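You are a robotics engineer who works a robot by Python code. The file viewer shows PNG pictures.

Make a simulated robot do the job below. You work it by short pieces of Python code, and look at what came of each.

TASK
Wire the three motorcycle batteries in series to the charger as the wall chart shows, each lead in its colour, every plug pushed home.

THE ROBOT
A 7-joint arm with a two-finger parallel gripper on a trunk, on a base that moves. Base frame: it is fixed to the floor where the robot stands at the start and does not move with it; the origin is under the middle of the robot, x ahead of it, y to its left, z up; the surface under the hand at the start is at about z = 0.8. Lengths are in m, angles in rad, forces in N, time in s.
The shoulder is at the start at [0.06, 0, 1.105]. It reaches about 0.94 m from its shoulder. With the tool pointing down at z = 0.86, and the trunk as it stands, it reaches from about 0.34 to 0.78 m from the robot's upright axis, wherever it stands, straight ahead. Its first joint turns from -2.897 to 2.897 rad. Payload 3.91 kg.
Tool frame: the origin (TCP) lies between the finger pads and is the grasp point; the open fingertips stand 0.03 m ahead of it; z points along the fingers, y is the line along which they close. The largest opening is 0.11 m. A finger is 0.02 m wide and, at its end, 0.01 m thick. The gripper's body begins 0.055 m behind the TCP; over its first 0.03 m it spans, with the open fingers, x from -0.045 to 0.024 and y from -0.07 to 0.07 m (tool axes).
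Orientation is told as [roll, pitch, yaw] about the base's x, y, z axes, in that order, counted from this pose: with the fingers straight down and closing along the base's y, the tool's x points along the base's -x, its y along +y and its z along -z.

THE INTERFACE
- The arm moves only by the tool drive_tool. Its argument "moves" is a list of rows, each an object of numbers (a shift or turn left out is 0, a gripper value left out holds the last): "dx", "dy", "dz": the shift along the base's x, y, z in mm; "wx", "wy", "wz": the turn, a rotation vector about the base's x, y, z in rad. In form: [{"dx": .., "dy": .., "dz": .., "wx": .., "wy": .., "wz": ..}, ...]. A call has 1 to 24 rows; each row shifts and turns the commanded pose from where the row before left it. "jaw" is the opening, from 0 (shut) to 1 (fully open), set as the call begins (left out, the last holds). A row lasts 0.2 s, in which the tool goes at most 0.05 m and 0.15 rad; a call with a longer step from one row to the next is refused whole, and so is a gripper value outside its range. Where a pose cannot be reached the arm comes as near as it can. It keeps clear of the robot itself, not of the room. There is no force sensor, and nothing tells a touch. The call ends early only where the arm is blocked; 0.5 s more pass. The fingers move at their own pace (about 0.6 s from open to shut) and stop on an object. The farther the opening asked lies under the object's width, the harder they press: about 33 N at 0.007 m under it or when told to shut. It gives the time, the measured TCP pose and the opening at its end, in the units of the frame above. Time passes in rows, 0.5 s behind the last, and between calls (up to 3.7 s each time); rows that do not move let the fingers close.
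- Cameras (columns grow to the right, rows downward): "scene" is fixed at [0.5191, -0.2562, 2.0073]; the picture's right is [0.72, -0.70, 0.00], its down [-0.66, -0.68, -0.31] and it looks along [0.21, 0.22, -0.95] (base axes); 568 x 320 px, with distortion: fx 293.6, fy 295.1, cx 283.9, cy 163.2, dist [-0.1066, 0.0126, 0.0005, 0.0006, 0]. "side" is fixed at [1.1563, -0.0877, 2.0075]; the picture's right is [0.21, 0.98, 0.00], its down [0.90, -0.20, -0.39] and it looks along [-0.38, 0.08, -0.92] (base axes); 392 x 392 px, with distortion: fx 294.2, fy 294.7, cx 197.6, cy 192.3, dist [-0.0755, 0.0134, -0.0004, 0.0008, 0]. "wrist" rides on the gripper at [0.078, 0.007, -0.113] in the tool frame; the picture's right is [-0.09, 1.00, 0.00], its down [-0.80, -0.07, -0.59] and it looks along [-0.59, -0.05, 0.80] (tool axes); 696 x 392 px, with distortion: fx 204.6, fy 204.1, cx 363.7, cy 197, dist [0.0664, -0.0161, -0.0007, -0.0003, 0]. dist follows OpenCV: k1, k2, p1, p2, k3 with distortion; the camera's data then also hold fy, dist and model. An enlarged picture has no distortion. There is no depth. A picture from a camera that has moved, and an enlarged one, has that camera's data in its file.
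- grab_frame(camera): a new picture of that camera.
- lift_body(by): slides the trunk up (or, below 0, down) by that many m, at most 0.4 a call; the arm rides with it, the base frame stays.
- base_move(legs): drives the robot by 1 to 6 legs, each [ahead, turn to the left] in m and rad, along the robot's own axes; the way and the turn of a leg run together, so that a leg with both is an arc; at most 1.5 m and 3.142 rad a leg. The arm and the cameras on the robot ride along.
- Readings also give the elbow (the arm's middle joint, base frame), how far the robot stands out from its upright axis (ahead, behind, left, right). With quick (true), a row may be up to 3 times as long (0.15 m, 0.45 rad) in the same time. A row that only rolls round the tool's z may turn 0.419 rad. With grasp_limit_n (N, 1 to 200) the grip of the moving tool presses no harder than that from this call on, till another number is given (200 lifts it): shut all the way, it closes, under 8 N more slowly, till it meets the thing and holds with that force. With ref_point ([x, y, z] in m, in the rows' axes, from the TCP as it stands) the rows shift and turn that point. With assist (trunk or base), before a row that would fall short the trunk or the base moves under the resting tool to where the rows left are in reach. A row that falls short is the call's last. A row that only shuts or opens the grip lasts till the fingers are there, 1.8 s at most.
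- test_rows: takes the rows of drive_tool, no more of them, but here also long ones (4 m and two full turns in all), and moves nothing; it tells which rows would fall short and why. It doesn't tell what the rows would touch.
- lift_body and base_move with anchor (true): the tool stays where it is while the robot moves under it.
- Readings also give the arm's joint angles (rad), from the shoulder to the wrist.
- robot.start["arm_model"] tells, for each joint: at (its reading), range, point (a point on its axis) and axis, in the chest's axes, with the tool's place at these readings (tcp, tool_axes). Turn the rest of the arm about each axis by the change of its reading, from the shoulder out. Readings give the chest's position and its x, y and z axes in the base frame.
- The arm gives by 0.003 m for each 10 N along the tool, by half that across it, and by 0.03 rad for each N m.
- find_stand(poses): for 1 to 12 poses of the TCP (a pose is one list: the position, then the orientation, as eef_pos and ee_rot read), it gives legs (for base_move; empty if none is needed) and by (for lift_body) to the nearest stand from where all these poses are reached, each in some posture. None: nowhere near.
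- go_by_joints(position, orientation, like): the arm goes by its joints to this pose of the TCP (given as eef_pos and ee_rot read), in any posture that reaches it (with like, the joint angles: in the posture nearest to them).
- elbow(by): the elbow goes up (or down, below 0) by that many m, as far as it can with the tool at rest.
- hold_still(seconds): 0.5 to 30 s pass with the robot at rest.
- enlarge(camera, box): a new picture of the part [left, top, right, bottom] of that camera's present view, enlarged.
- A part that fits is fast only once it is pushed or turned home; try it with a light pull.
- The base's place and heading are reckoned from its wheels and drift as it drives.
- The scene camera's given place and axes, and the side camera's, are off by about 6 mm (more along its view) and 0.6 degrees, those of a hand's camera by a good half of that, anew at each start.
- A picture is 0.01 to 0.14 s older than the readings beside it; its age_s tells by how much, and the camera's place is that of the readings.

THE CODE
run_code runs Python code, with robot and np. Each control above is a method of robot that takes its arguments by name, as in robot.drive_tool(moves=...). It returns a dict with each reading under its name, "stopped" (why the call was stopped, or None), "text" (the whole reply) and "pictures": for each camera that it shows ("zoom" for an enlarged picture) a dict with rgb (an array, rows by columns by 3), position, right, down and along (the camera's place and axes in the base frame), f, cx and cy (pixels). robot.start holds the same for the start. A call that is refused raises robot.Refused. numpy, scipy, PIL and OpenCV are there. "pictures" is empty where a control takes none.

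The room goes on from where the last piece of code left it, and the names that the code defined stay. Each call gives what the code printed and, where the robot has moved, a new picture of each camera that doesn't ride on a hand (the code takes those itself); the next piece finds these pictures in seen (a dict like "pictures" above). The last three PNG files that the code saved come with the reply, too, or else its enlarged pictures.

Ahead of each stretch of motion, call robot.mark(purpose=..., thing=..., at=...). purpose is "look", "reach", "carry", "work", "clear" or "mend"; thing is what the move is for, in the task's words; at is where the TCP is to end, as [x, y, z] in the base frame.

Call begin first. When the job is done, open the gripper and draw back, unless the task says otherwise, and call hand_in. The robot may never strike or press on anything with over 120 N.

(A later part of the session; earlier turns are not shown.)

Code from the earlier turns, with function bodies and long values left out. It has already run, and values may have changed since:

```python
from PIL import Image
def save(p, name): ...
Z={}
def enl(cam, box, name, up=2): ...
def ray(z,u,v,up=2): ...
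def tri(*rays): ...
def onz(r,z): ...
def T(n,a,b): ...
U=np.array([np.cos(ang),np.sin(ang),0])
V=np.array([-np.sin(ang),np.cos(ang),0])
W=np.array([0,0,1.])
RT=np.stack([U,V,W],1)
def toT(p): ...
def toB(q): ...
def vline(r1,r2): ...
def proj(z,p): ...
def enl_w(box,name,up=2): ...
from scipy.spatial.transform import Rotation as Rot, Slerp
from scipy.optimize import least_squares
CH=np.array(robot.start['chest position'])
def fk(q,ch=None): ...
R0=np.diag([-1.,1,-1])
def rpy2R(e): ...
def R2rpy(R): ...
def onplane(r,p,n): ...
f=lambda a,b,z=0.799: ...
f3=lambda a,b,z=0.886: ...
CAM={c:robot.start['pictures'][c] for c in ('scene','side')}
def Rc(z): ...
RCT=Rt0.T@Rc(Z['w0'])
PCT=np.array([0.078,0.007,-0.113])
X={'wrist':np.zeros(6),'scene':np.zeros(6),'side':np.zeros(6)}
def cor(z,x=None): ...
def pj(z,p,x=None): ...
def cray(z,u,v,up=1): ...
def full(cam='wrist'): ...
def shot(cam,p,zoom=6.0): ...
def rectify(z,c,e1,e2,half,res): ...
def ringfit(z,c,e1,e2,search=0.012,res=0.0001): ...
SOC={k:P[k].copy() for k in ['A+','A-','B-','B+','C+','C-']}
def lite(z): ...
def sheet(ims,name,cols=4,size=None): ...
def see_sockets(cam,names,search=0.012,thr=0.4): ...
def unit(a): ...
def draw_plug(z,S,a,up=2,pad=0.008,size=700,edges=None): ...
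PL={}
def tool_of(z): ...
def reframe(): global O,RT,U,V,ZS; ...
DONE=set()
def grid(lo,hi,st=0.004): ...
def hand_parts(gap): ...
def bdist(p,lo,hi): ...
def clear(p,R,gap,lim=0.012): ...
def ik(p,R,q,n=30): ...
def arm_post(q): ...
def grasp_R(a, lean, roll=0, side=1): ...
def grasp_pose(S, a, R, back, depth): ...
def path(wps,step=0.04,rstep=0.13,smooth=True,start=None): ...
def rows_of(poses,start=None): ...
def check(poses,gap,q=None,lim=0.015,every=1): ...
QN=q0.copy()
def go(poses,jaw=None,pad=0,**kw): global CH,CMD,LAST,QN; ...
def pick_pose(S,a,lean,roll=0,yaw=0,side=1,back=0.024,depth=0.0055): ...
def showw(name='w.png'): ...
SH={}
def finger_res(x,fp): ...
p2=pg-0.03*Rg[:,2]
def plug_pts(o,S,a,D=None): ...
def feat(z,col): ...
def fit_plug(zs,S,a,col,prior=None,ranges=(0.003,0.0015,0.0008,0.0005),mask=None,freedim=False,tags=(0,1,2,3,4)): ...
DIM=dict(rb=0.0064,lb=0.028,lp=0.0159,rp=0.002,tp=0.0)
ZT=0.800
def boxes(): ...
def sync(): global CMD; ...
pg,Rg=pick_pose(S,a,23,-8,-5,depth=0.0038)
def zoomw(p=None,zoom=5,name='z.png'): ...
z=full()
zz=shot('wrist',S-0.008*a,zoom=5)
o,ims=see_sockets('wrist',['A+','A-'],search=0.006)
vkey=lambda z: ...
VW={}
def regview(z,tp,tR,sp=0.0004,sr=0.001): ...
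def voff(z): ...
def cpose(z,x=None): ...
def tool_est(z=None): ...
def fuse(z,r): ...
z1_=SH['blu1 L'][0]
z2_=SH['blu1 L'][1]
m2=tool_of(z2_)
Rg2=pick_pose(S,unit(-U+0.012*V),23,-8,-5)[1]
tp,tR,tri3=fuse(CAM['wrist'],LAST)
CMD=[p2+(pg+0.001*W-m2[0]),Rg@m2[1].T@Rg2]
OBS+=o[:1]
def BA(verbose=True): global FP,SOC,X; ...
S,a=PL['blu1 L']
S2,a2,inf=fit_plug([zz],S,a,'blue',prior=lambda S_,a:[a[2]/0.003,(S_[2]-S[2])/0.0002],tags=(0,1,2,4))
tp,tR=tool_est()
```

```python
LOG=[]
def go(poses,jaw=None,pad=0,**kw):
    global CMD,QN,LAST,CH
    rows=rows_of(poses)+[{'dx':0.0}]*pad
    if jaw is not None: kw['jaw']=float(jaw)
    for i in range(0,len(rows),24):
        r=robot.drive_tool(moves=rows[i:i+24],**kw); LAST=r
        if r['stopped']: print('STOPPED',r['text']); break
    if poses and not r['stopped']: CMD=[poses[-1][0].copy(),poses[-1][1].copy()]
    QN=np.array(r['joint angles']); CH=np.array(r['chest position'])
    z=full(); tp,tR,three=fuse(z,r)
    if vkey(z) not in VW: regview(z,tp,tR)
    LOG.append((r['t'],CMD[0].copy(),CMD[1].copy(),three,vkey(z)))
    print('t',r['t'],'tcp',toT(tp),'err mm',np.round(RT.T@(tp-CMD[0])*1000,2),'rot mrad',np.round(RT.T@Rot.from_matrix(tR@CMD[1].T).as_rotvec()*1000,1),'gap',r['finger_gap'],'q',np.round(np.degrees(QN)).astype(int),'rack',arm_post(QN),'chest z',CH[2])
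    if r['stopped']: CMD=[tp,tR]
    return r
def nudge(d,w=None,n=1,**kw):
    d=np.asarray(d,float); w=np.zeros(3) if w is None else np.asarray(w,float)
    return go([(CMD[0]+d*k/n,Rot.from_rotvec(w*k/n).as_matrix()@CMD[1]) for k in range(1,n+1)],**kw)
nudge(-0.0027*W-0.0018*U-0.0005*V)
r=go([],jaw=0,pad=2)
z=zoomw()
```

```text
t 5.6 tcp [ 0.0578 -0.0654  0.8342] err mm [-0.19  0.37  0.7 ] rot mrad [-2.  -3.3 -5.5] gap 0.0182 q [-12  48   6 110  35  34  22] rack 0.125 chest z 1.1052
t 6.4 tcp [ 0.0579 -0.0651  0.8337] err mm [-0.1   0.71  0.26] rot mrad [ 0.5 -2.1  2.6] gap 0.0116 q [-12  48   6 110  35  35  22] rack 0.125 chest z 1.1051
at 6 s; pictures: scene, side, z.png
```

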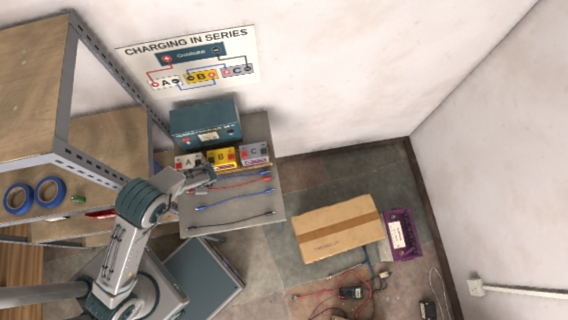

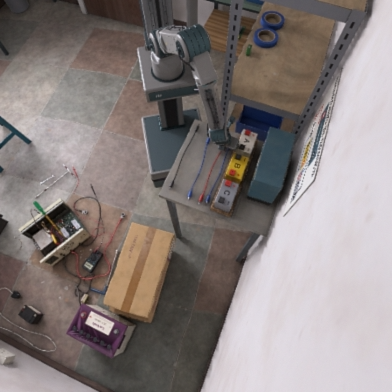

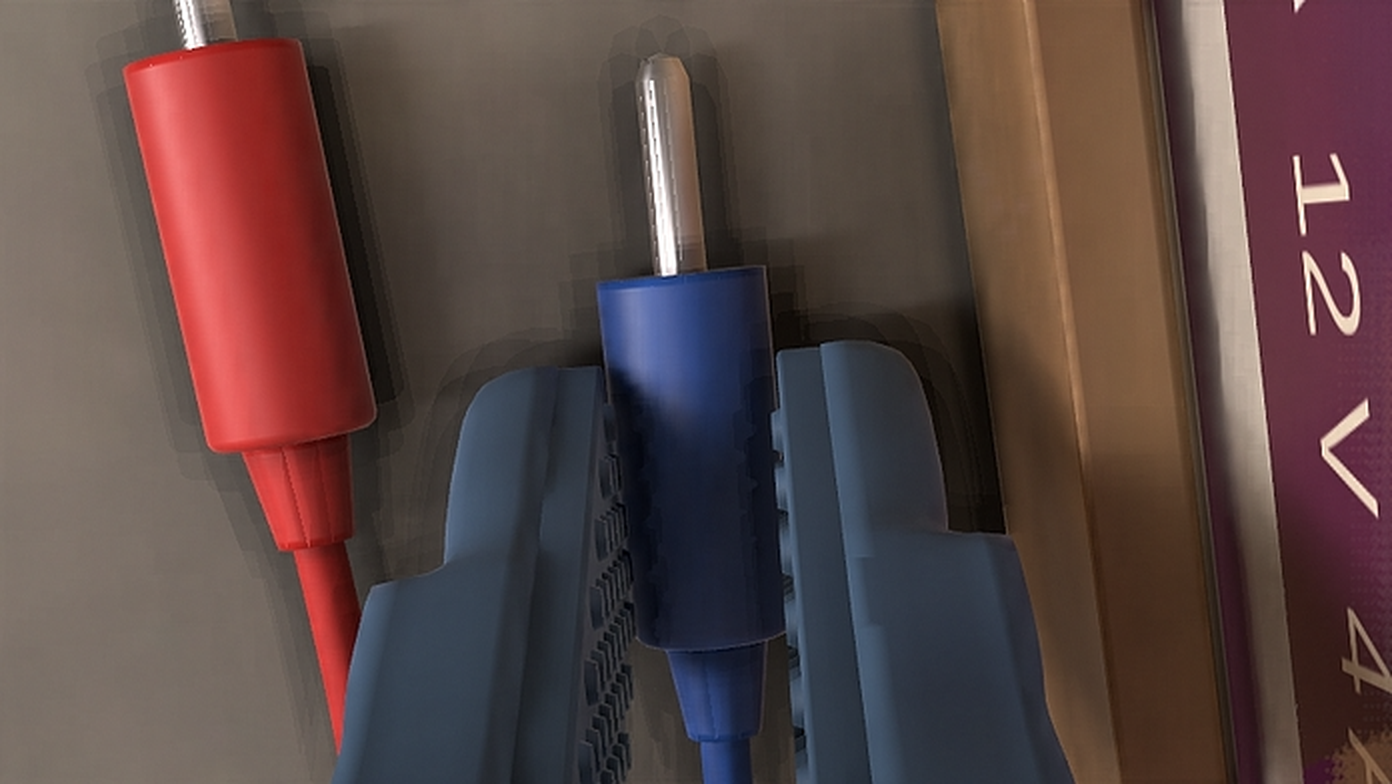

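```python
def finger_mask(gap):
    def m(z,o,pts):
        tp,tR=tool_est(z); ot=(o-tp)@tR; pt=(pts-tp)@tR; ok=np.ones(len(pts),bool)
        for s in np.linspace(0.0,0.4,60):
            q=pt+(ot-pt)*s; ok&=~((np.abs(q[:,0])<0.0105)&(q[:,2]<0.0305)&(np.abs(q[:,1])>gap/2+0.0002)&(np.abs(q[:,1])<gap/2+0.016))
        return ok
    return m
def inhand(St,at,col,prior_sd=None,name='ih.png',tags=(0,1,2,3,4),ranges=(0.003,0.0015,0.0008,0.0005)):
    tp,tR=tool_est(); S=tp+tR@St; a=tR@at; z=shot('wrist',S-0.006*a,zoom=5)
    def prior(S_,a_):
        c=tR.T@(S_-0.018*a_-tp); b=tR.T@a_; r=[c[1]/0.0005,b[1]/0.02]
        if prior_sd:
            v=unit(PCT-St); r+=[(tR.T@(S_-tp)-St)@v/prior_sd[0],(b-at)@unit(v-(v@at)*at)/prior_sd[1]]
        return r
    S,a,inf=fit_plug([z],S,a,col,prior=prior,mask=finger_mask(LAST['finger_gap']),tags=tags,ranges=ranges)
    St,at=tR.T@(S-tp),tR.T@a
    print('in hand',St*1000,at,'lean',round(np.degrees(np.arcsin(at[2])),1),inf)
    Image.fromarray(draw_plug(z,S,a,size=800)).save(name)
    return St,at
o,ims=see_sockets('wrist',['A+'],search=0.006); OBS+=o; BA(0)
tp,tR=tool_est(); S,a=PL['blu1 L']; S=S.copy(); S[2]=0.8067
St=tR.T@(S-tp); at=tR.T@a; print(St,at); St[1]=0; at[1]=0; at=unit(at)
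_=inhand(St,at,'blue')
St,at=inhand(St,at,'blue',prior_sd=(0.0003,0.005))
def ins_pose(St,at,target,axis,heading,up):
    # shoulder `up` short of target; `heading`: where the fingers point, across the axis
    h=unit(heading-(heading@axis)*axis); zt=np.array([0,0,1.]); ht=unit(zt-(zt@at)*at)
    R=np.stack([axis,h,np.cross(axis,h)],1)@np.stack([at,ht,np.cross(at,ht)],1).T
    return target-up*axis-R@St,R
def hd(psi): return -np.sin(np.radians(psi))*U+np.cos(np.radians(psi))*V
def mid_pose(R1,R2,f,S,St):
    R=Slerp([0,1],Rot.from_matrix([R1,R2]))(f).as_matrix(); return S-R@St,R
pi_,Ri=ins_pose(St,at,SOC['B-']-0.012*V,-W,hd(0),0.016+0.022)
w1=(CMD[0]-0.025*CMD[1][:,2],CMD[1])
w2=mid_pose(CMD[1],Ri,0.25,toB([0.075,-0.075,0.885]),St)
w3=mid_pose(CMD[1],Ri,0.7,toB([0.118,-0.05,0.928]),St)
ps=path([w1,w2,w3,(pi_,Ri)],step=0.025,rstep=0.13); check(ps,0.012,lim=0.02)
print(robot.test_rows(moves=rows_of(ps))['text'])
```

```text
wrist A+ [-0.17  0.94  0.  ] 0.76
[ 0.0142 -0.0019  0.0351] [ 0.9224 -0.0803  0.3779]
in hand [13.6799 -0.3961 36.5204] [ 0.9175 -0.0098  0.3976] lean 23.4 {'sd': array([0.04, 0.03, 0.22, 0.  , 0.12]), 'D': '', 'rms': 0.51}
in hand [13.8506 -0.377  36.141 ] [ 0.924  -0.0095  0.3822] lean 22.5 {'sd': array([0.04, 0.03, 0.17, 0.09, 0.09]), 'D': '', 'rms': 0.64}
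0 [ 0.063 -0.068  0.846] [-12  47   5 110  34  36  23] rack 0.127 {'rail/A': np.float64(13.9), 'rail/B': np.float64(12.7), 'rail/A-': np.float64(12.2), 'rail/B-': np.float64(15.9), 'fingers/table': np.float64(12.5), 'fingers/tray': np.float64(11.1)}
1 [ 0.072 -0.072  0.867] [-11  43   5 111  33  36  20] rack 0.129 {}
2 [ 0.079 -0.076  0.885] [ -9  40   7 114  33  32  15] rack 0.135 {}
3 [ 0.085 -0.08   0.901] [ -7  37   9 117  33  28   8] rack 0.141 {}
4 [ 0.091 -0.082  0.914] [ -3  34  13 120  33  23   2] rack 0.149 {}
5 [ 0.096 -0.082  0.923] [  1  33  18 122  34  18  -6] rack 0.155 {}
6 [ 0.1   -0.082  0.932] [  8  32  24 124  35  13 -14] rack 0.161 {}
7 [ 0.105 -0.08   0.94 ] [ 15  33  32 126  36   7 -22] rack 0.164 {}
8 [ 0.109 -0.079  0.948] [ 23  35  41 128  34   2 -29] rack 0.163 {}
9 [ 0.113 -0.076  0.954] [ 30  38  49 129  30  -4 -34] rack 0.162 {}
10 [ 0.116 -0.074  0.958] [ 36  42  55 131  25  -9 -38] rack 0.163 {}
11 [ 0.12  -0.071  0.961] [ 40  46  59 131  19 -13 -42] rack 0.165 {}
12 [ 0.123 -0.068  0.962] [ 43  51  61 132  12 -16 -45] rack 0.168 {}
13 [ 0.126 -0.063  0.962] [ 45  55  63 132   5 -18 -49] rack 0.172 {}
14 [ 0.129 -0.058  0.961] [ 47  60  64 131  -1 -19 -53] rack 0.176 {}
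15 [ 0.131 -0.051  0.961] [ 48  65  65 130  -8 -19 -57] rack 0.182 {}
16 [ 0.134 -0.043  0.959] [ 49  70  66 129 -15 -18 -61] rack 0.188 {}
17 [ 0.135 -0.04   0.958] [ 49  72  66 128 -18 -18 -63] rack 0.191 {}
every row is in reach
at 6 s; pictures: scene, side, ih.png
```

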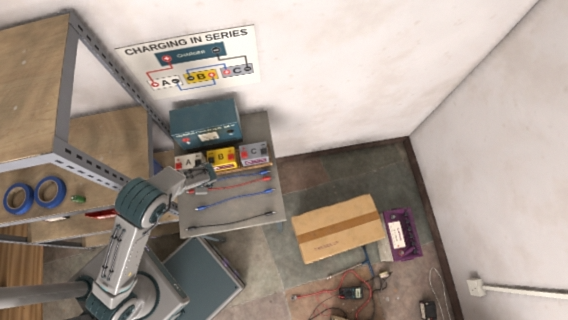

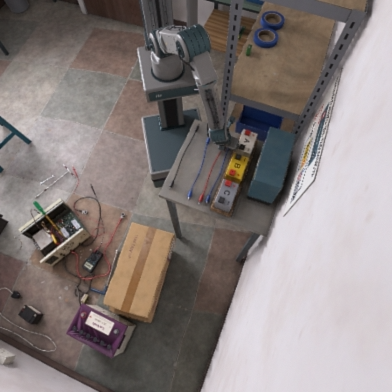

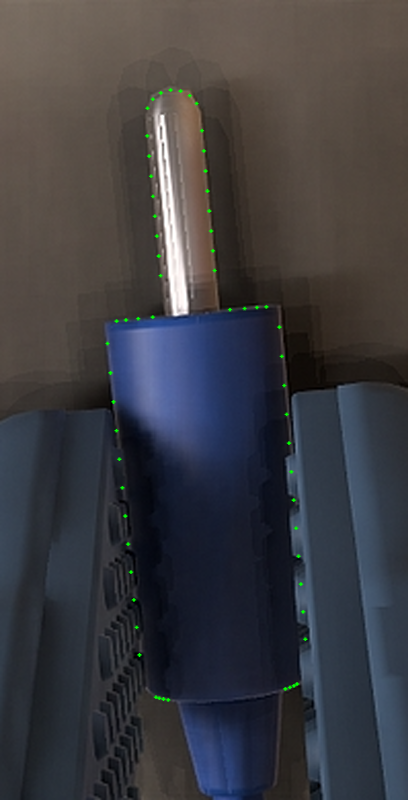

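```python
St=np.array([0.01405,-0.00035,0.0356]); at=unit([0.924,-0.009,0.381])
pi_,Ri=ins_pose(St,at,SOC['B-']-0.008*V,-W,hd(0),0.016+0.02)
w2=mid_pose(CMD[1],Ri,0.25,toB([0.075,-0.075,0.885]),St)
w3=mid_pose(CMD[1],Ri,0.7,toB([0.118,-0.05,0.928]),St)
ps=path([w1,w2,w3,(pi_,Ri)],step=0.025,rstep=0.12)
robot.mark(purpose='carry',thing='blue lead plug to battery B minus',at=[float(x) for x in ins_pose(St,at,SOC['B-'],-W,hd(0),0)[0]])
r=go(ps)
showw(); z=zoomw()
enl('side',[190,125,280,215],'s10')
```

```text
t 10.8 tcp [ 0.1347 -0.0356  0.956 ] err mm [ 0.01 -0.08 -0.45] rot mrad [ 1.4 -1.2 -6.1] gap 0.0116 q [ 48  72  66 127 -19 -18 -61] rack 0.19 chest z 1.1034
s10 (392, 392, 3) 1270.3 32.9 293.2
at 11 s; pictures: scene, side, w.png, z.png, s10.png
```

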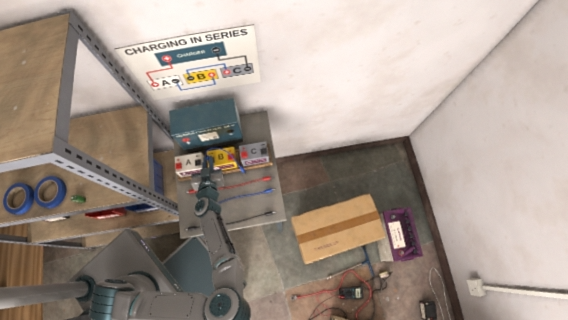

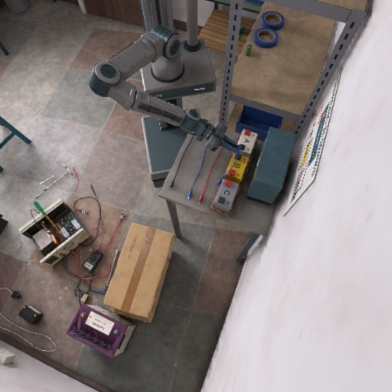

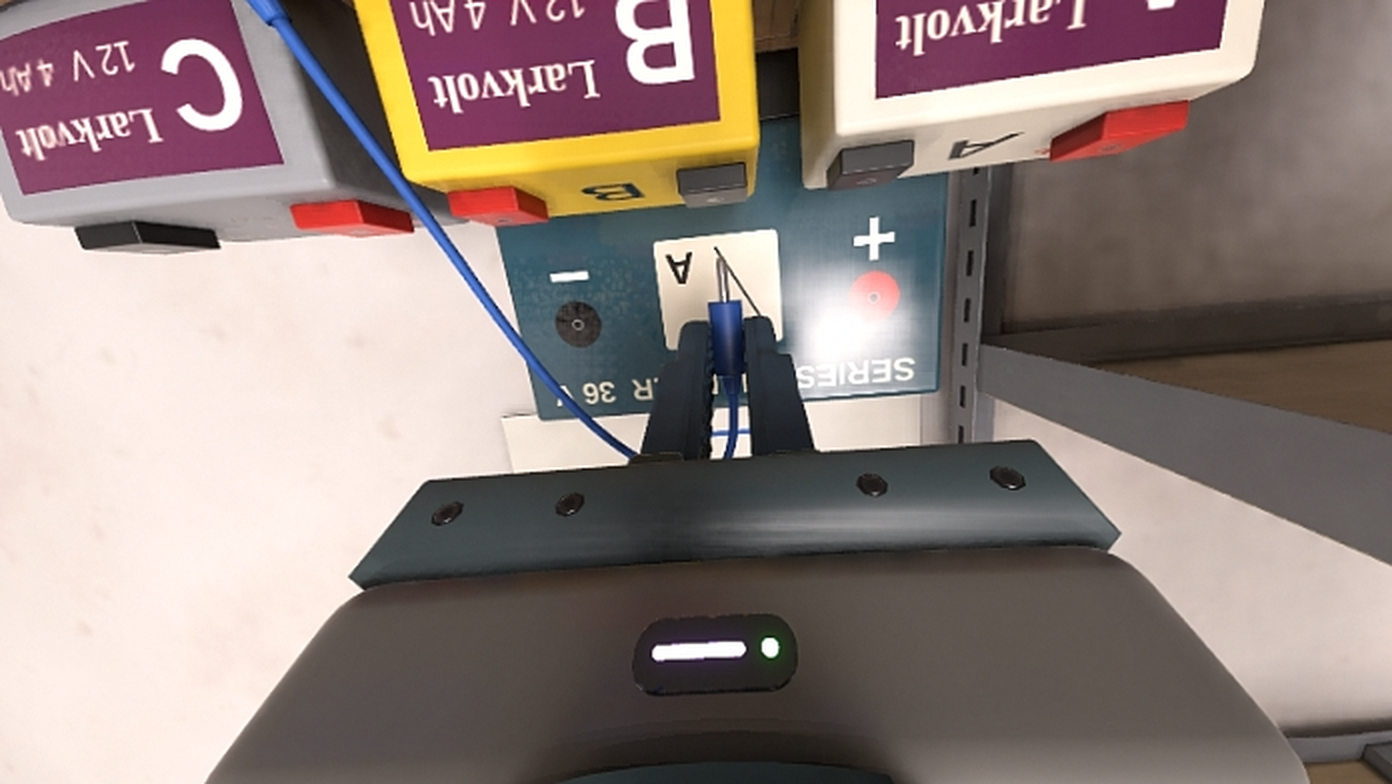

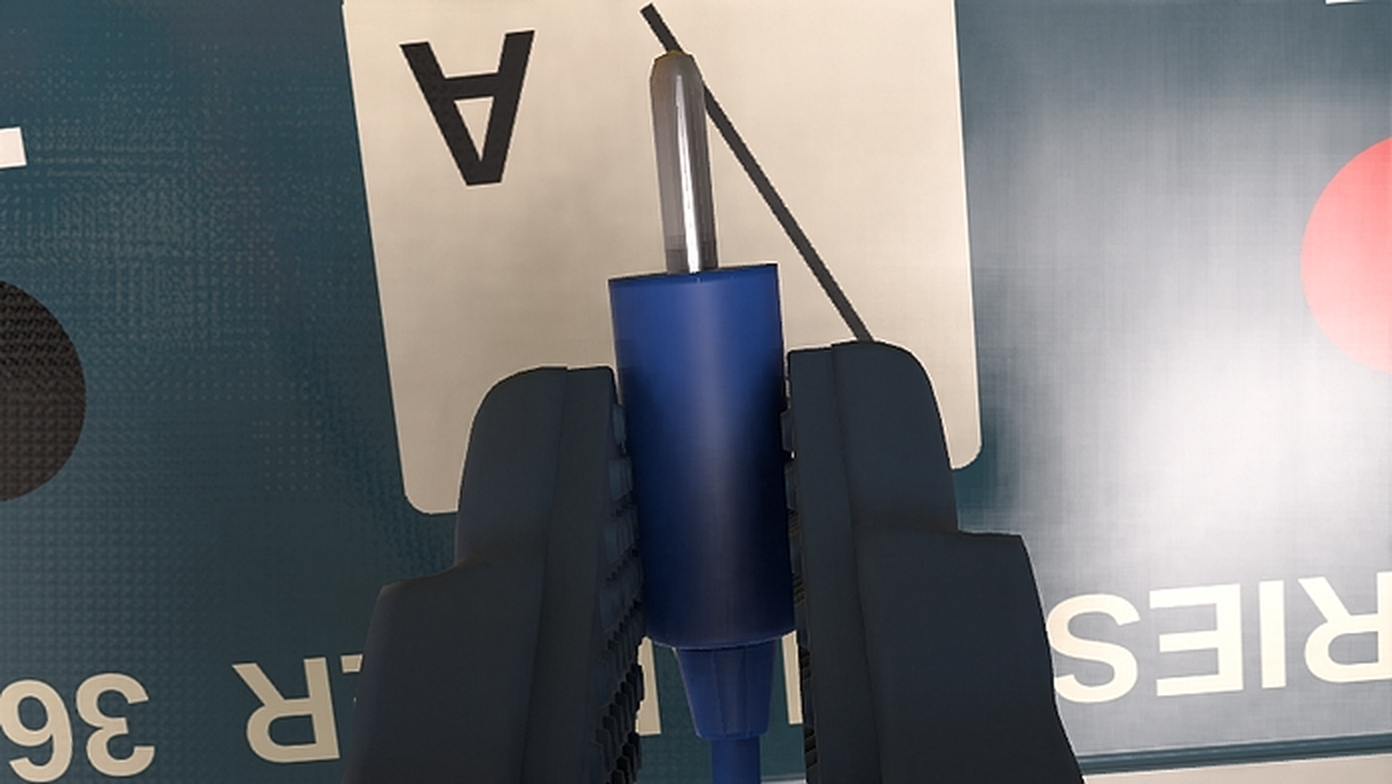

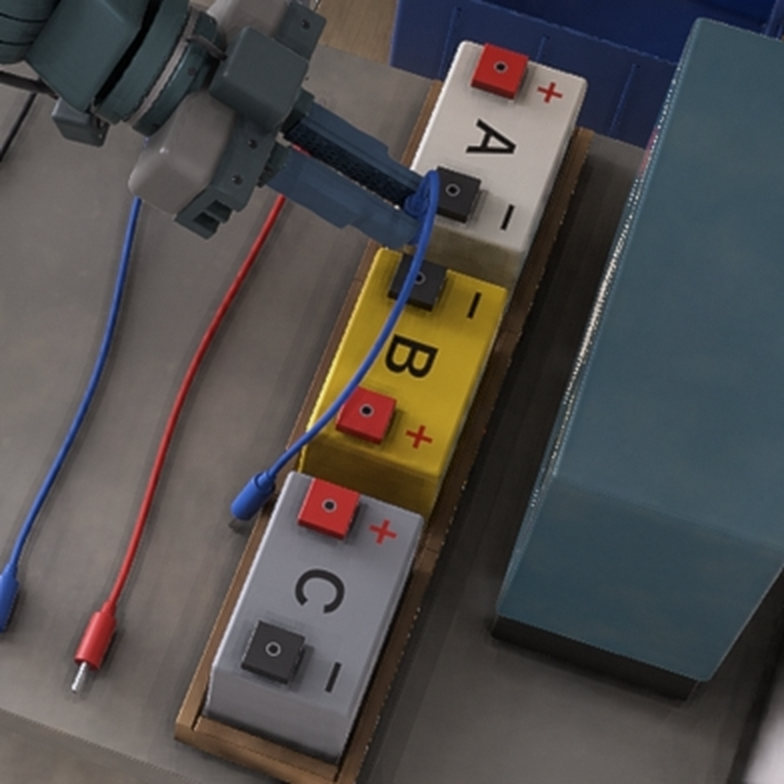

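```python
cand,ims=see_sockets('wrist',list(SOC),search=0.005); sheet(ims,'rings.png',8,175)
St1,at1=inhand(St,at,'blue',prior_sd=(0.0003,0.005))
z=zoomw(SOC['B-']+0.01*W,zoom=6)
```

```text
wrist A+ [ 5.65 -6.    0.  ] 0.42
wrist A- [ 2.16 -6.    0.  ] 0.53
wrist B- [ 0.04 -5.33  0.  ] 0.45
wrist B+ [-1.91 -4.56  0.  ] 0.6
wrist C+ [-2.7  -3.83  0.  ] 0.66
wrist C- [-3.12 -2.94  0.  ] 0.6
wrist ch+ [ 0.39  0.01 -1.37] 0.57
wrist ch- [ 0.54  0.01 -0.9 ] 0.77
in hand [13.9629 -0.0985 36.1993] [ 0.9228 -0.0045  0.3852] lean 22.7 {'sd': array([0.11, 0.15, 0.03, 0.07, 0.1 ]), 'D': '', 'rms': 0.67}
at 11 s; pictures: rings.png, ih.png, z.png
```

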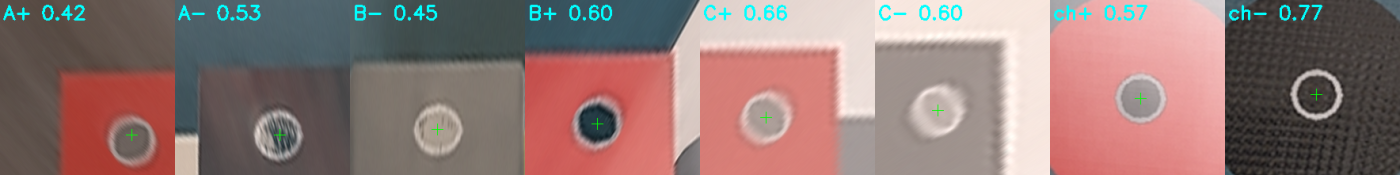

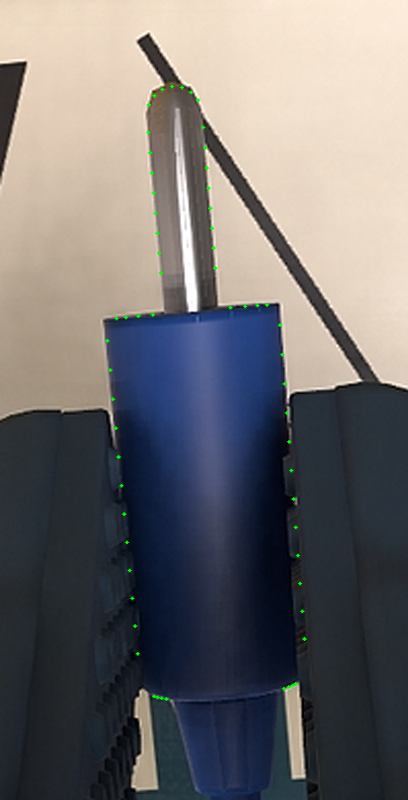

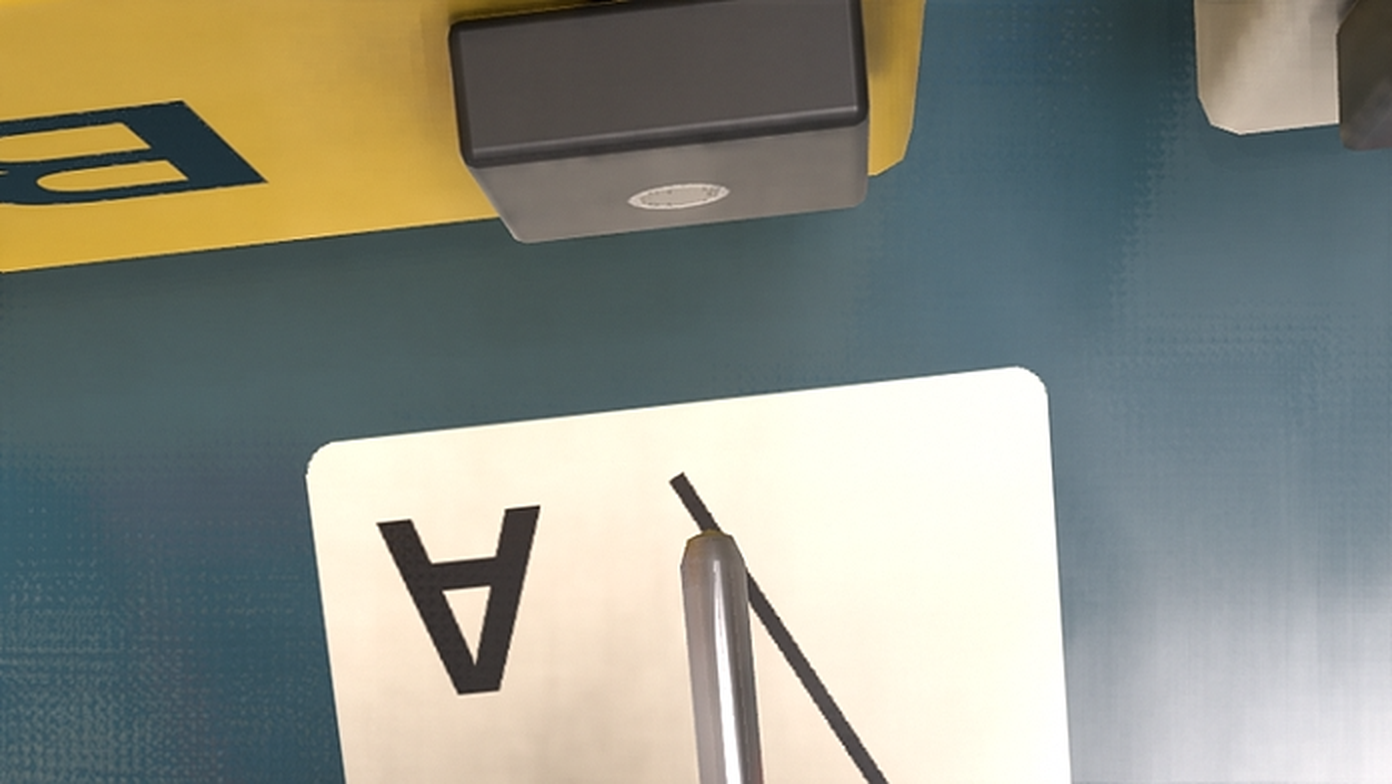

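```python
OBS+=[c for c in cand if c[0] not in('A+','A-')]; BA(0)
cand2,ims=see_sockets('wrist',list(SOC),search=0.003); sheet(ims,'rings.png',8,175)
OBS=[o for o in OBS if not(o[1]['cam']=='wrist' and vkey(o[1])==vkey(CAM['wrist']))]+cand2; BA(2)
St1,at1=inhand(St,at,'blue',prior_sd=(0.0003,0.005))
St2,at2=inhand(St,at,'blue')
def rel(k,St,at):
    tp,tR=tool_est(); S=tp+tR@St; a=tR@at; tip=S+DIM['lp']*a
    print('tip - socket (u,v,z mm)',np.round(RT.T@(tip-SOC[k])*1000,2),'shoulder',np.round(RT.T@(S-SOC[k])*1000,2),'axis',RT.T@a); return tip,a
rel('B-',St1,at1); rel('B-',St2,at2)
tp,tR=tool_est(); ims=[]
for c in('side','scene'):
    z=shot(c,tp+tR@St1); ims.append(draw_plug(z,tp+tR@St1,tR@at1,pad=0.02,size=690))
sheet(ims,'z.png',2)
```

```text
wrist A+ [ 0.24 -0.09  0.  ] 0.73
wrist A- [ 0.1  -0.18  0.  ] 0.67
wrist B- [ 0.01 -0.07  0.  ] 0.57
wrist B+ [0.04 0.   0.  ] 0.61
wrist C+ [-0.08 -0.11  0.  ] 0.7
wrist C- [ 0.04 -0.01  0.  ] 0.62
wrist ch+ [0.01 0.   0.01] 0.58
wrist ch- [-0.04 -0.   -0.  ] 0.76
wrist [-0.61 -1.14  2.99  3.72  1.51  3.45] sd [0.19 0.27 0.35 1.04 1.08 0.79]
scene [ 0.31 -1.15  0.16  3.57 -0.18 -4.59] sd [3.88 4.24 2.2  3.55 3.37 1.31]
side [ 0.29  0.11  0.03 -0.72 -1.13 -4.56] sd [4.31 4.11 3.65 3.44 3.63 2.13]
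A+ [0.     0.     0.8932] sd [0.25 0.34 0.4 ]
A- [0.0801 0.0001 0.8932] sd [0.27 0.32 0.4 ]
B- [0.1351 0.0001 0.8932] sd [0.3  0.33 0.41]
B+ [0.2152 0.0001 0.8932] sd [0.37 0.34 0.41]
C+ [0.2701 0.     0.8932] sd [0.44 0.37 0.41]
C- [0.3502 0.     0.8932] sd [0.53 0.42 0.41]
ch+ [0.052  0.0852 0.9378] sd [0.3  0.39 0.42]
ch- [0.232  0.0902 0.9378] sd [0.43 0.4  0.42]
rms mm 0.033 max 0.103 A- view offs [0.3  0.58 0.35 1.12 0.4  0.7 ] finger [ 0.0437 -0.2771 -0.0763]
in hand [13.9002 -0.0851 36.2123] [ 0.9227 -0.0008  0.3854] lean 22.7 {'sd': array([0.11, 0.15, 0.03, 0.07, 0.1 ]), 'D': '', 'rms': 0.83}
in hand [13.9588 -0.0776 36.2146] [ 0.9178 -0.0012  0.3971] lean 23.4 {'sd': array([0.18, 0.24, 0.07, 0.  , 0.38]), 'D': '', 'rms': 0.68}
tip - socket (u,v,z mm) [-0.41 -7.7  20.64] shoulder [-0.29 -7.8  36.54] axis [-0.0077  0.0064 -1.    ]
tip - socket (u,v,z mm) [-0.41 -7.52 20.59] shoulder [-0.3  -7.82 36.48] axis [-0.0071  0.0192 -0.9998]
at 11 s; pictures: rings.png, ih.png, z.png
```

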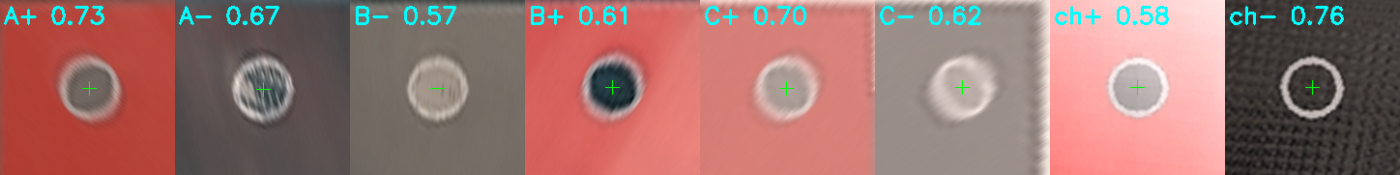

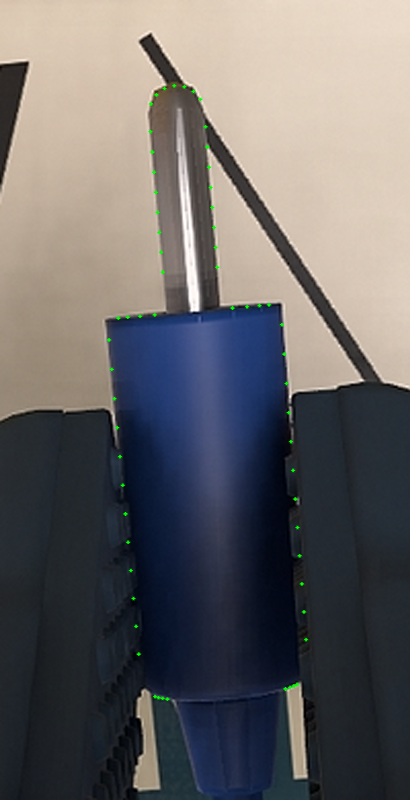

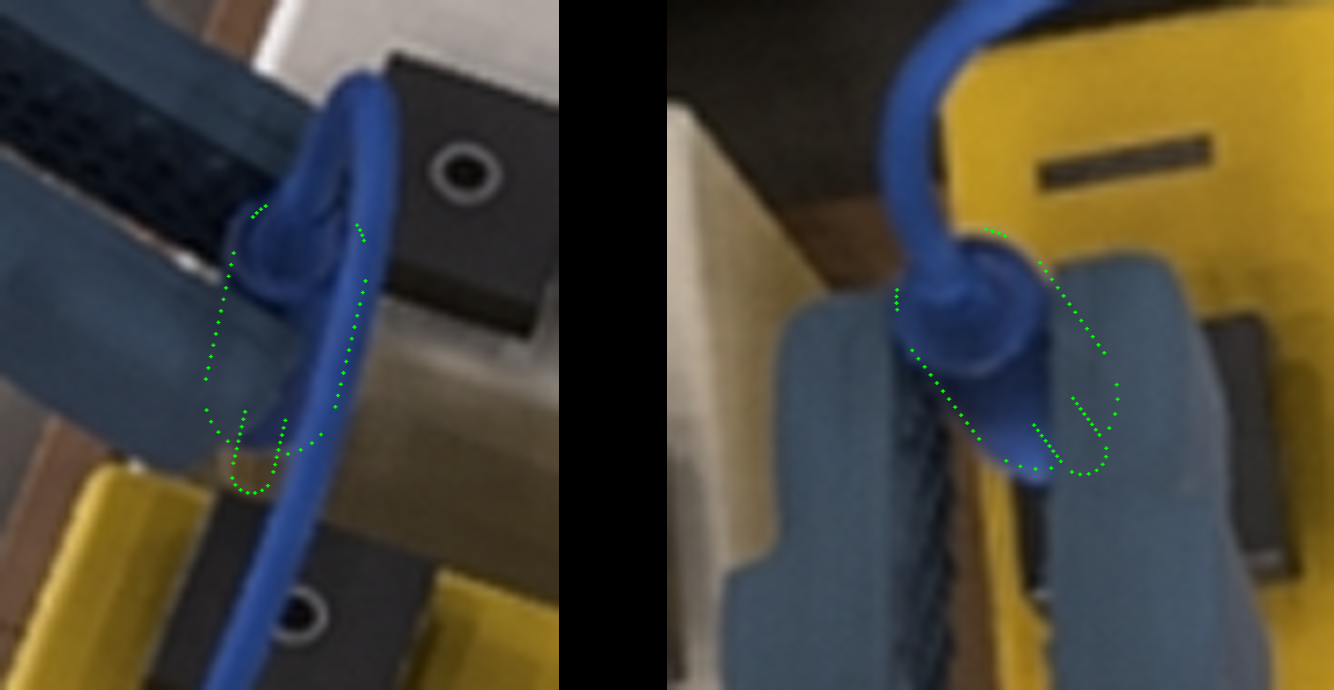

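```python
def finger_mask(gap):
    def m(z,o,pts):
        tp,tR=tool_est(); ot=(o-tp)@tR; pt=(pts-tp)@tR; ok=np.ones(len(pts),bool); d=ot-pt; d/=np.linalg.norm(d,axis=1)[:,None]
        for s in np.linspace(0.0,0.06,60):
            q=pt+d*s; ok&=~((np.abs(q[:,0])<0.0108)&(q[:,2]<0.0308)&(np.abs(q[:,1])>gap/2-0.0002)&(np.abs(q[:,1])<gap/2+0.016))
        return ok
    return m
tp,tR=tool_est(); S=tp+tR@St1-0.0008*V; a=tR@at1
zs=[shot('wrist',S-0.006*a,zoom=5),shot('scene',S),shot('side',S)]
def mk(z,o,pts):
    ok=finger_mask(0.0116)(z,o,pts)
    if z['cam']=='side': ok&=((pts-S)@V<0.001)
    return ok
S3,a3,inf=fit_plug(zs,S,a,'blue',mask=mk,freedim=True,prior=lambda S_,a_:[(tR.T@a_-at)[2]/0.006],ranges=(0.0012,0.001,0.0006,0.0005))
print(inf); St3,at3=tR.T@(S3-tp),tR.T@a3; print(St3*1000,at3); rel('B-',St3,at3)
sheet([draw_plug(z,S3,a3,pad=0.008,size=690) for z in zs],'z.png',3)
```

```text
{'sd': array([0.09, 0.13, 0.03, 0.06, 0.11, 0.04, 0.08, 0.12, 0.12]), 'D': {'rb': 6.38, 'lb': 27.45, 'lp': 16.1, 'rp': 2.0, 'tp': -0.41}, 'rms': 0.34}
[14.2592 -0.026  35.207 ] [ 0.9239 -0.002   0.3827]
tip - socket (u,v,z mm) [-0.46 -8.81 20.69] shoulder [-0.36 -8.87 36.59] axis [-0.0064  0.0035 -1.    ]
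at 11 s; pictures: z.png
```

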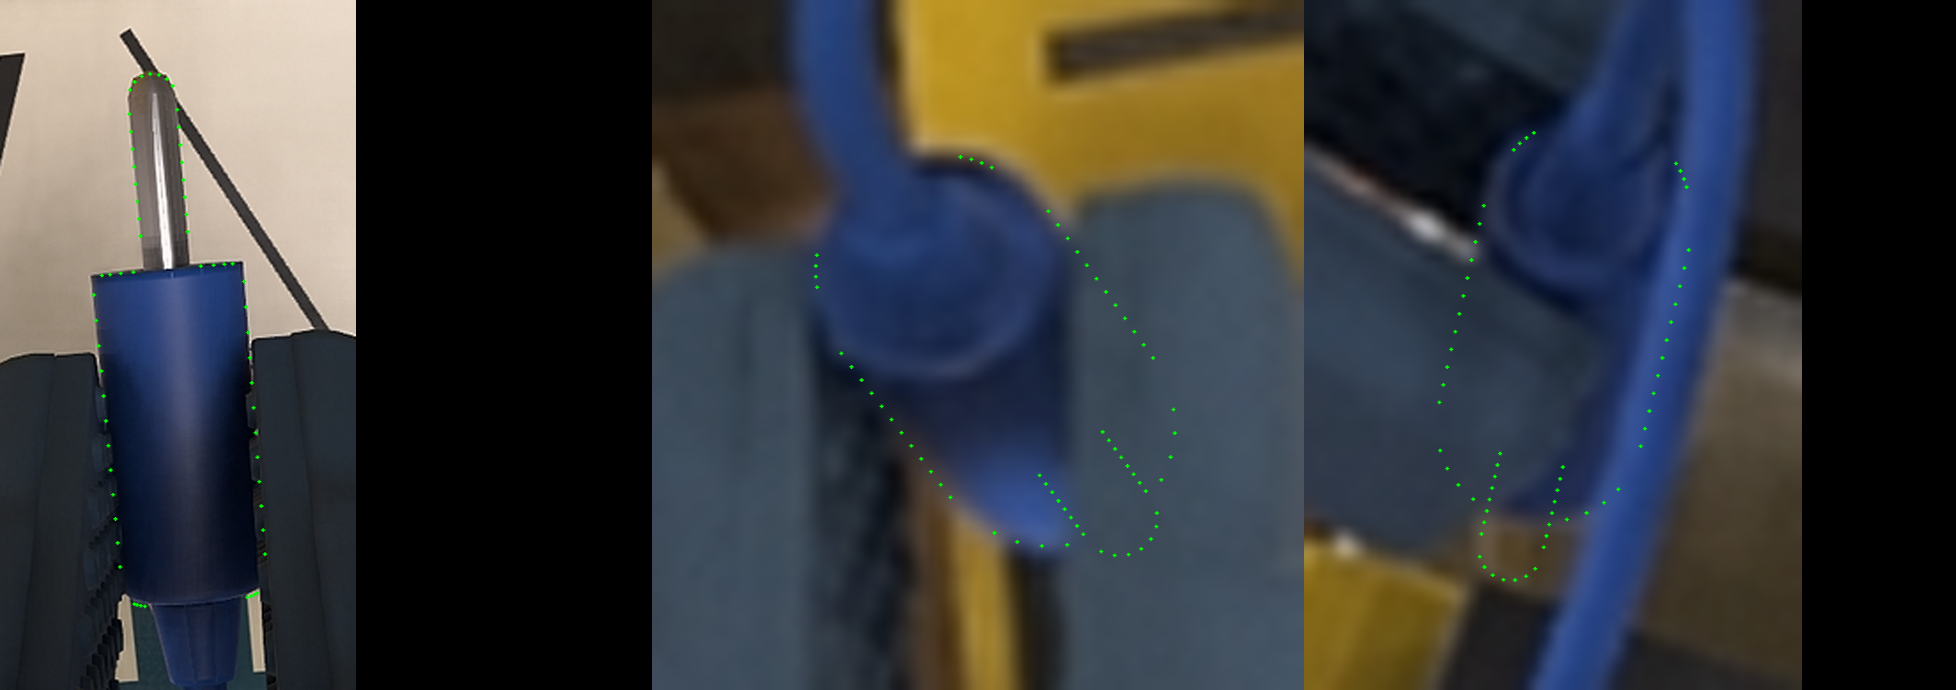

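```python
St,at=St3,at3
tip,a=rel('B-',St,at)
def to_tip(k,h,St,at,axis=None,n=2,via=None,**kw):
    # move the pin's tip to h short of the socket, by the offset seen in the pictures
    axis=-W if axis is None else axis
    tp,tR=tool_est(); a=tR@at; w=np.cross(a,axis); dR=Rot.from_rotvec(w).as_matrix()
    want=SOC[k]-h*axis-dR@tR@(St+DIM['lp']*at)
    return go(path([(CMD[0]+(want-tp),dR@CMD[1])],step=0.012),**kw)
r=to_tip('B-',0.0025,St,at)
def refix(names,search=0.006,thr=0.45):
    global OBS
    zf=CAM['wrist']; names=[k for k in names if k not in DONE]
    import io,contextlib
    for sr in(search,0.003):
        with contextlib.redirect_stdout(io.StringIO()): cand,ims=see_sockets('wrist',names,search=sr,thr=thr)
        OBS=[o for o in OBS if not(o[1]['cam']=='wrist' and vkey(o[1])==vkey(zf))]+cand; BA(sr==0.003)
    sheet(ims,'rings.png',8,175); print('used',[c[0] for c in cand])
refix(list(SOC))
rel('B-',St,at)
z=zoomw(SOC['B-']+0.01*W,zoom=6)
```

```text
tip - socket (u,v,z mm) [-0.46 -8.81 20.69] shoulder [-0.36 -8.87 36.59] axis [-0.0064  0.0035 -1.    ]
t 11.7 tcp [ 0.1348 -0.0251  0.9383] err mm [-0.05  1.74  0.  ] rot mrad [-4.  -0.8  4.7] gap 0.0116 q [ 46  74  64 125 -20 -19 -62] rack 0.191 chest z 1.1034
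wrist [-0.62 -1.08  2.74  3.53  1.66  3.39] sd [0.19 0.27 0.32 1.04 1.04 0.66]
rms mm 0.032 max 0.098 A- view offs [0.3  0.62 0.57 1.14 0.37 0.86] finger [ 0.0801 -0.2717 -0.1966]
used ['A+', 'ch+', 'ch-']
tip - socket (u,v,z mm) [-0.48  0.9   2.48] shoulder [-0.49  0.99 18.38] axis [ 0.0003 -0.0061 -1.    ]
at 12 s; pictures: scene, side, rings.png, z.png
```

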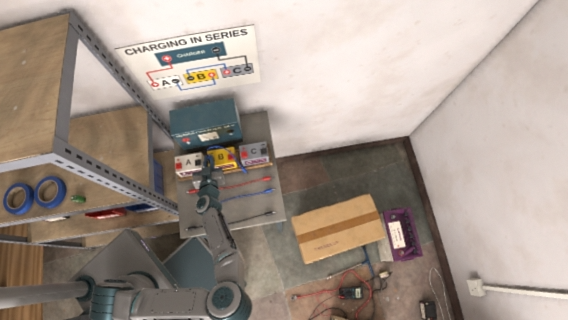

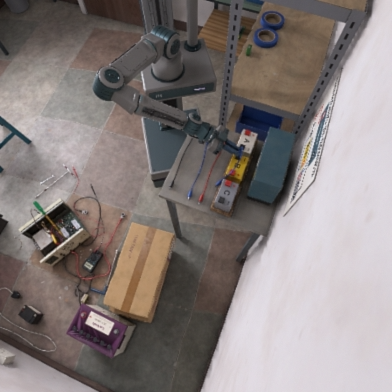

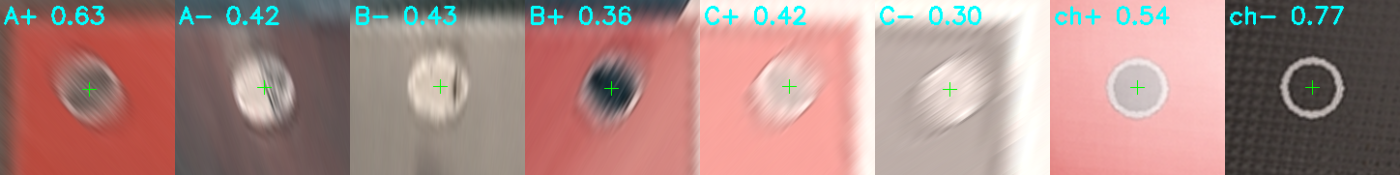

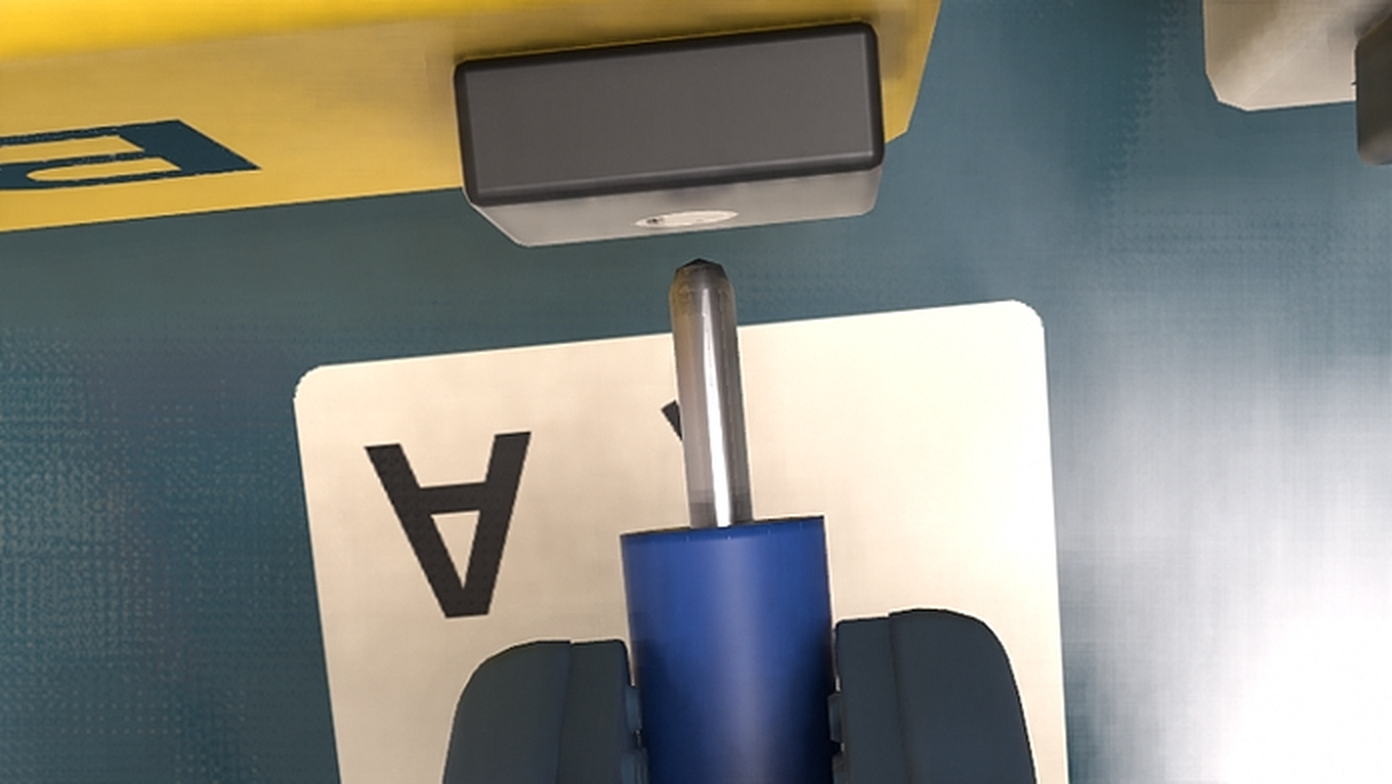

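```python
def track():
    for t,p,R,three,k in LOG[-6:]:
        z=dict(cam='wrist',position=np.array(k[:3]),along=np.array(k[3:6]),right=np.array(k[6:9])); z['down']=np.cross(z['along'],z['right'])
        tp,tR=tool_est(z); print(t,'est-cmd',np.round(RT.T@(tp-p)*1000,2),np.round(RT.T@Rot.from_matrix(tR@R.T).as_rotvec()*1000,1),' cam/eef/fk - est',[np.round(RT.T@(x[0]-tp)*1000,1) for x in three])
track()
tp,tR=tool_est(); S=tp+tR@St; a=tR@at
zs=[shot('wrist',S-0.006*a,zoom=5),shot('scene',S),shot('side',S)]
sheet([draw_plug(z,S,a,pad=0.008,size=690) for z in zs],'z.png',3)
```

```text
5.6 est-cmd [-0.2   0.38  0.7 ] [-2.  -3.3 -5.5]  cam/eef/fk - est [array([-0.8,  0.4,  0.3]), array([-0.2,  0.1,  0. ]), array([ 0.8, -0.3, -0.3])]
6.4 est-cmd [ 0.05  0.43 -0.08] [ 0.3 -2.2  2.6]  cam/eef/fk - est [array([-0.3,  0.7, -0.9]), array([-0.4,  0.1,  0.8]), array([0.1, 0.1, 0.9])]
10.8 est-cmd [ 0.08  0.09 -0.1 ] [ 2.2 -0.5 -5.8]  cam/eef/fk - est [array([ 0. , -0.9, -0.6]), array([ 0.1, -0.3, -0. ]), array([-0.3,  0.4, -0.4])]
11.7 est-cmd [-0.14  1.14  0.07] [-4.3 -0.9  4.5]  cam/eef/fk - est [array([0. , 0.9, 0. ]), array([ 0.9,  0.6, -0.1]), array([-0.5,  0.4, -0.1])]
at 12 s; pictures: z.png
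```

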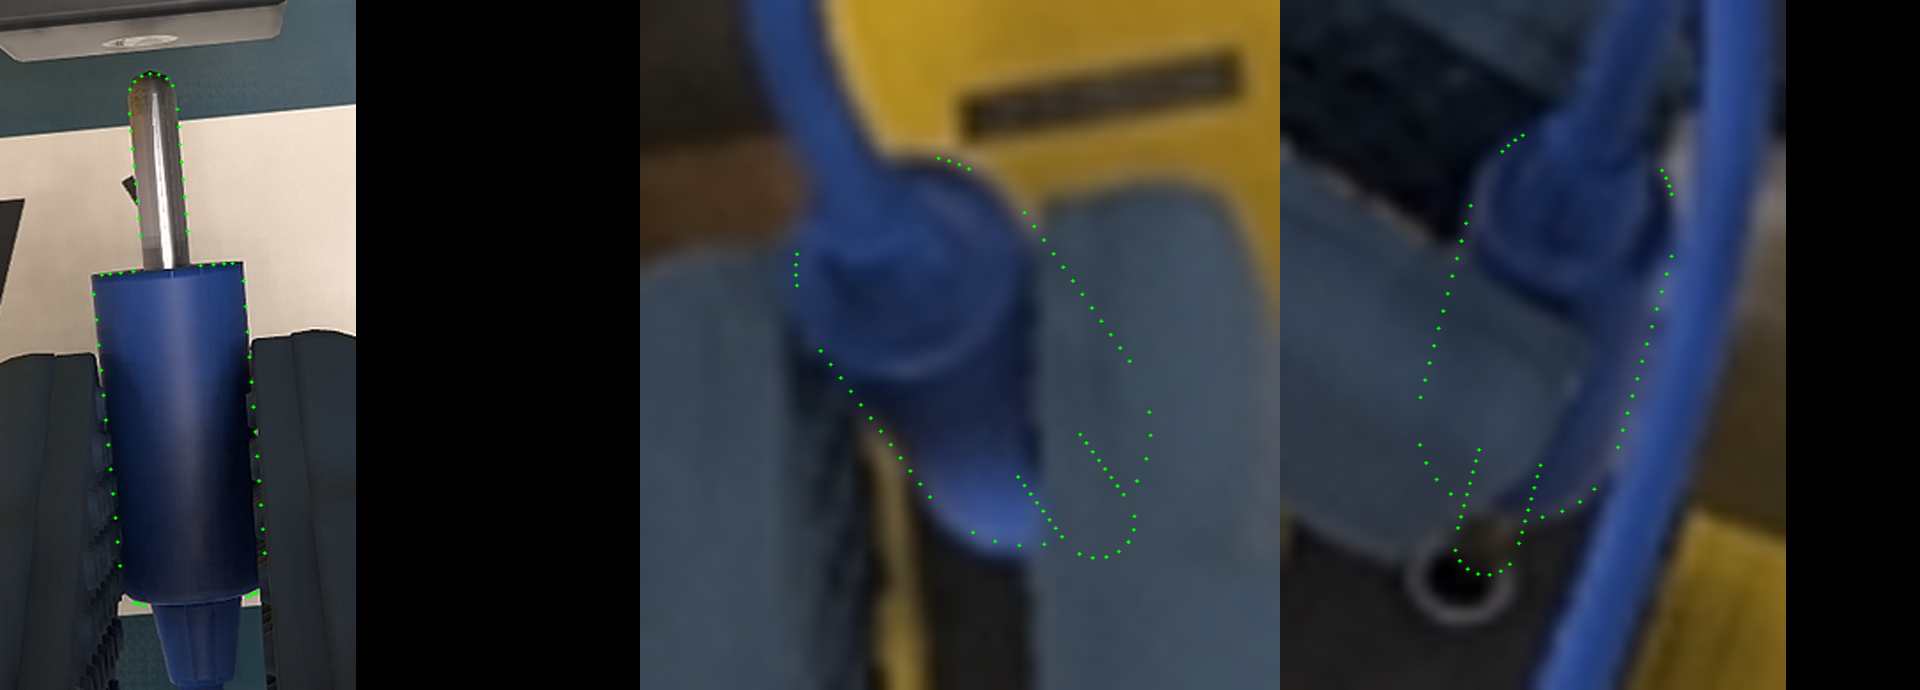

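```python
robot.mark(purpose='work',thing='blue lead plug into battery B minus',at=[float(x) for x in CMD[0]-0.019*W])
c0=CMD[0]+0.00035*U-0.00045*V
r=go([(c0-0.0015*W,CMD[1]),(c0-0.004*W,CMD[1]),(c0-0.0065*W,CMD[1])])
refix(['ch+','ch-','A+'])
St1,at1=inhand(St,at,'blue',prior_sd=(0.0001,0.01),tags=(0,2,3))
rel('B-',St1,at1)
z=zoomw(SOC['B-']+0.01*W,zoom=6)
```

```text
t 12.8 tcp [ 0.135  -0.0264  0.9314] err mm [-0.19  1.1  -0.43] rot mrad [-2.1 -0.4  2.9] gap 0.0116 q [ 46  75  64 125 -21 -19 -62] rack 0.191 chest z 1.1034
wrist [-0.63 -1.06  2.68  3.39  1.74  3.41] sd [0.19 0.27 0.3  1.04 1.03 0.6 ]
rms mm 0.032 max 0.102 A- view offs [0.3  0.72 0.42 1.19 0.41 0.83] finger [ 0.0853 -0.2721 -0.2505]
used ['ch+', 'ch-', 'A+']
in hand [14.2682 -0.0331 35.3881] [ 0.9177 -0.0054  0.3972] lean 23.4 {'sd': array([0.06, 0.08, 0.  , 0.12, 0.16]), 'D': '', 'rms': 0.64}
tip - socket (u,v,z mm) [-0.06  0.34 -3.93] shoulder [-0.11  0.14 11.97] axis [ 0.0032  0.0128 -0.9999]
at 13 s; pictures: scene, side, rings.png, ih.png, z.png
```

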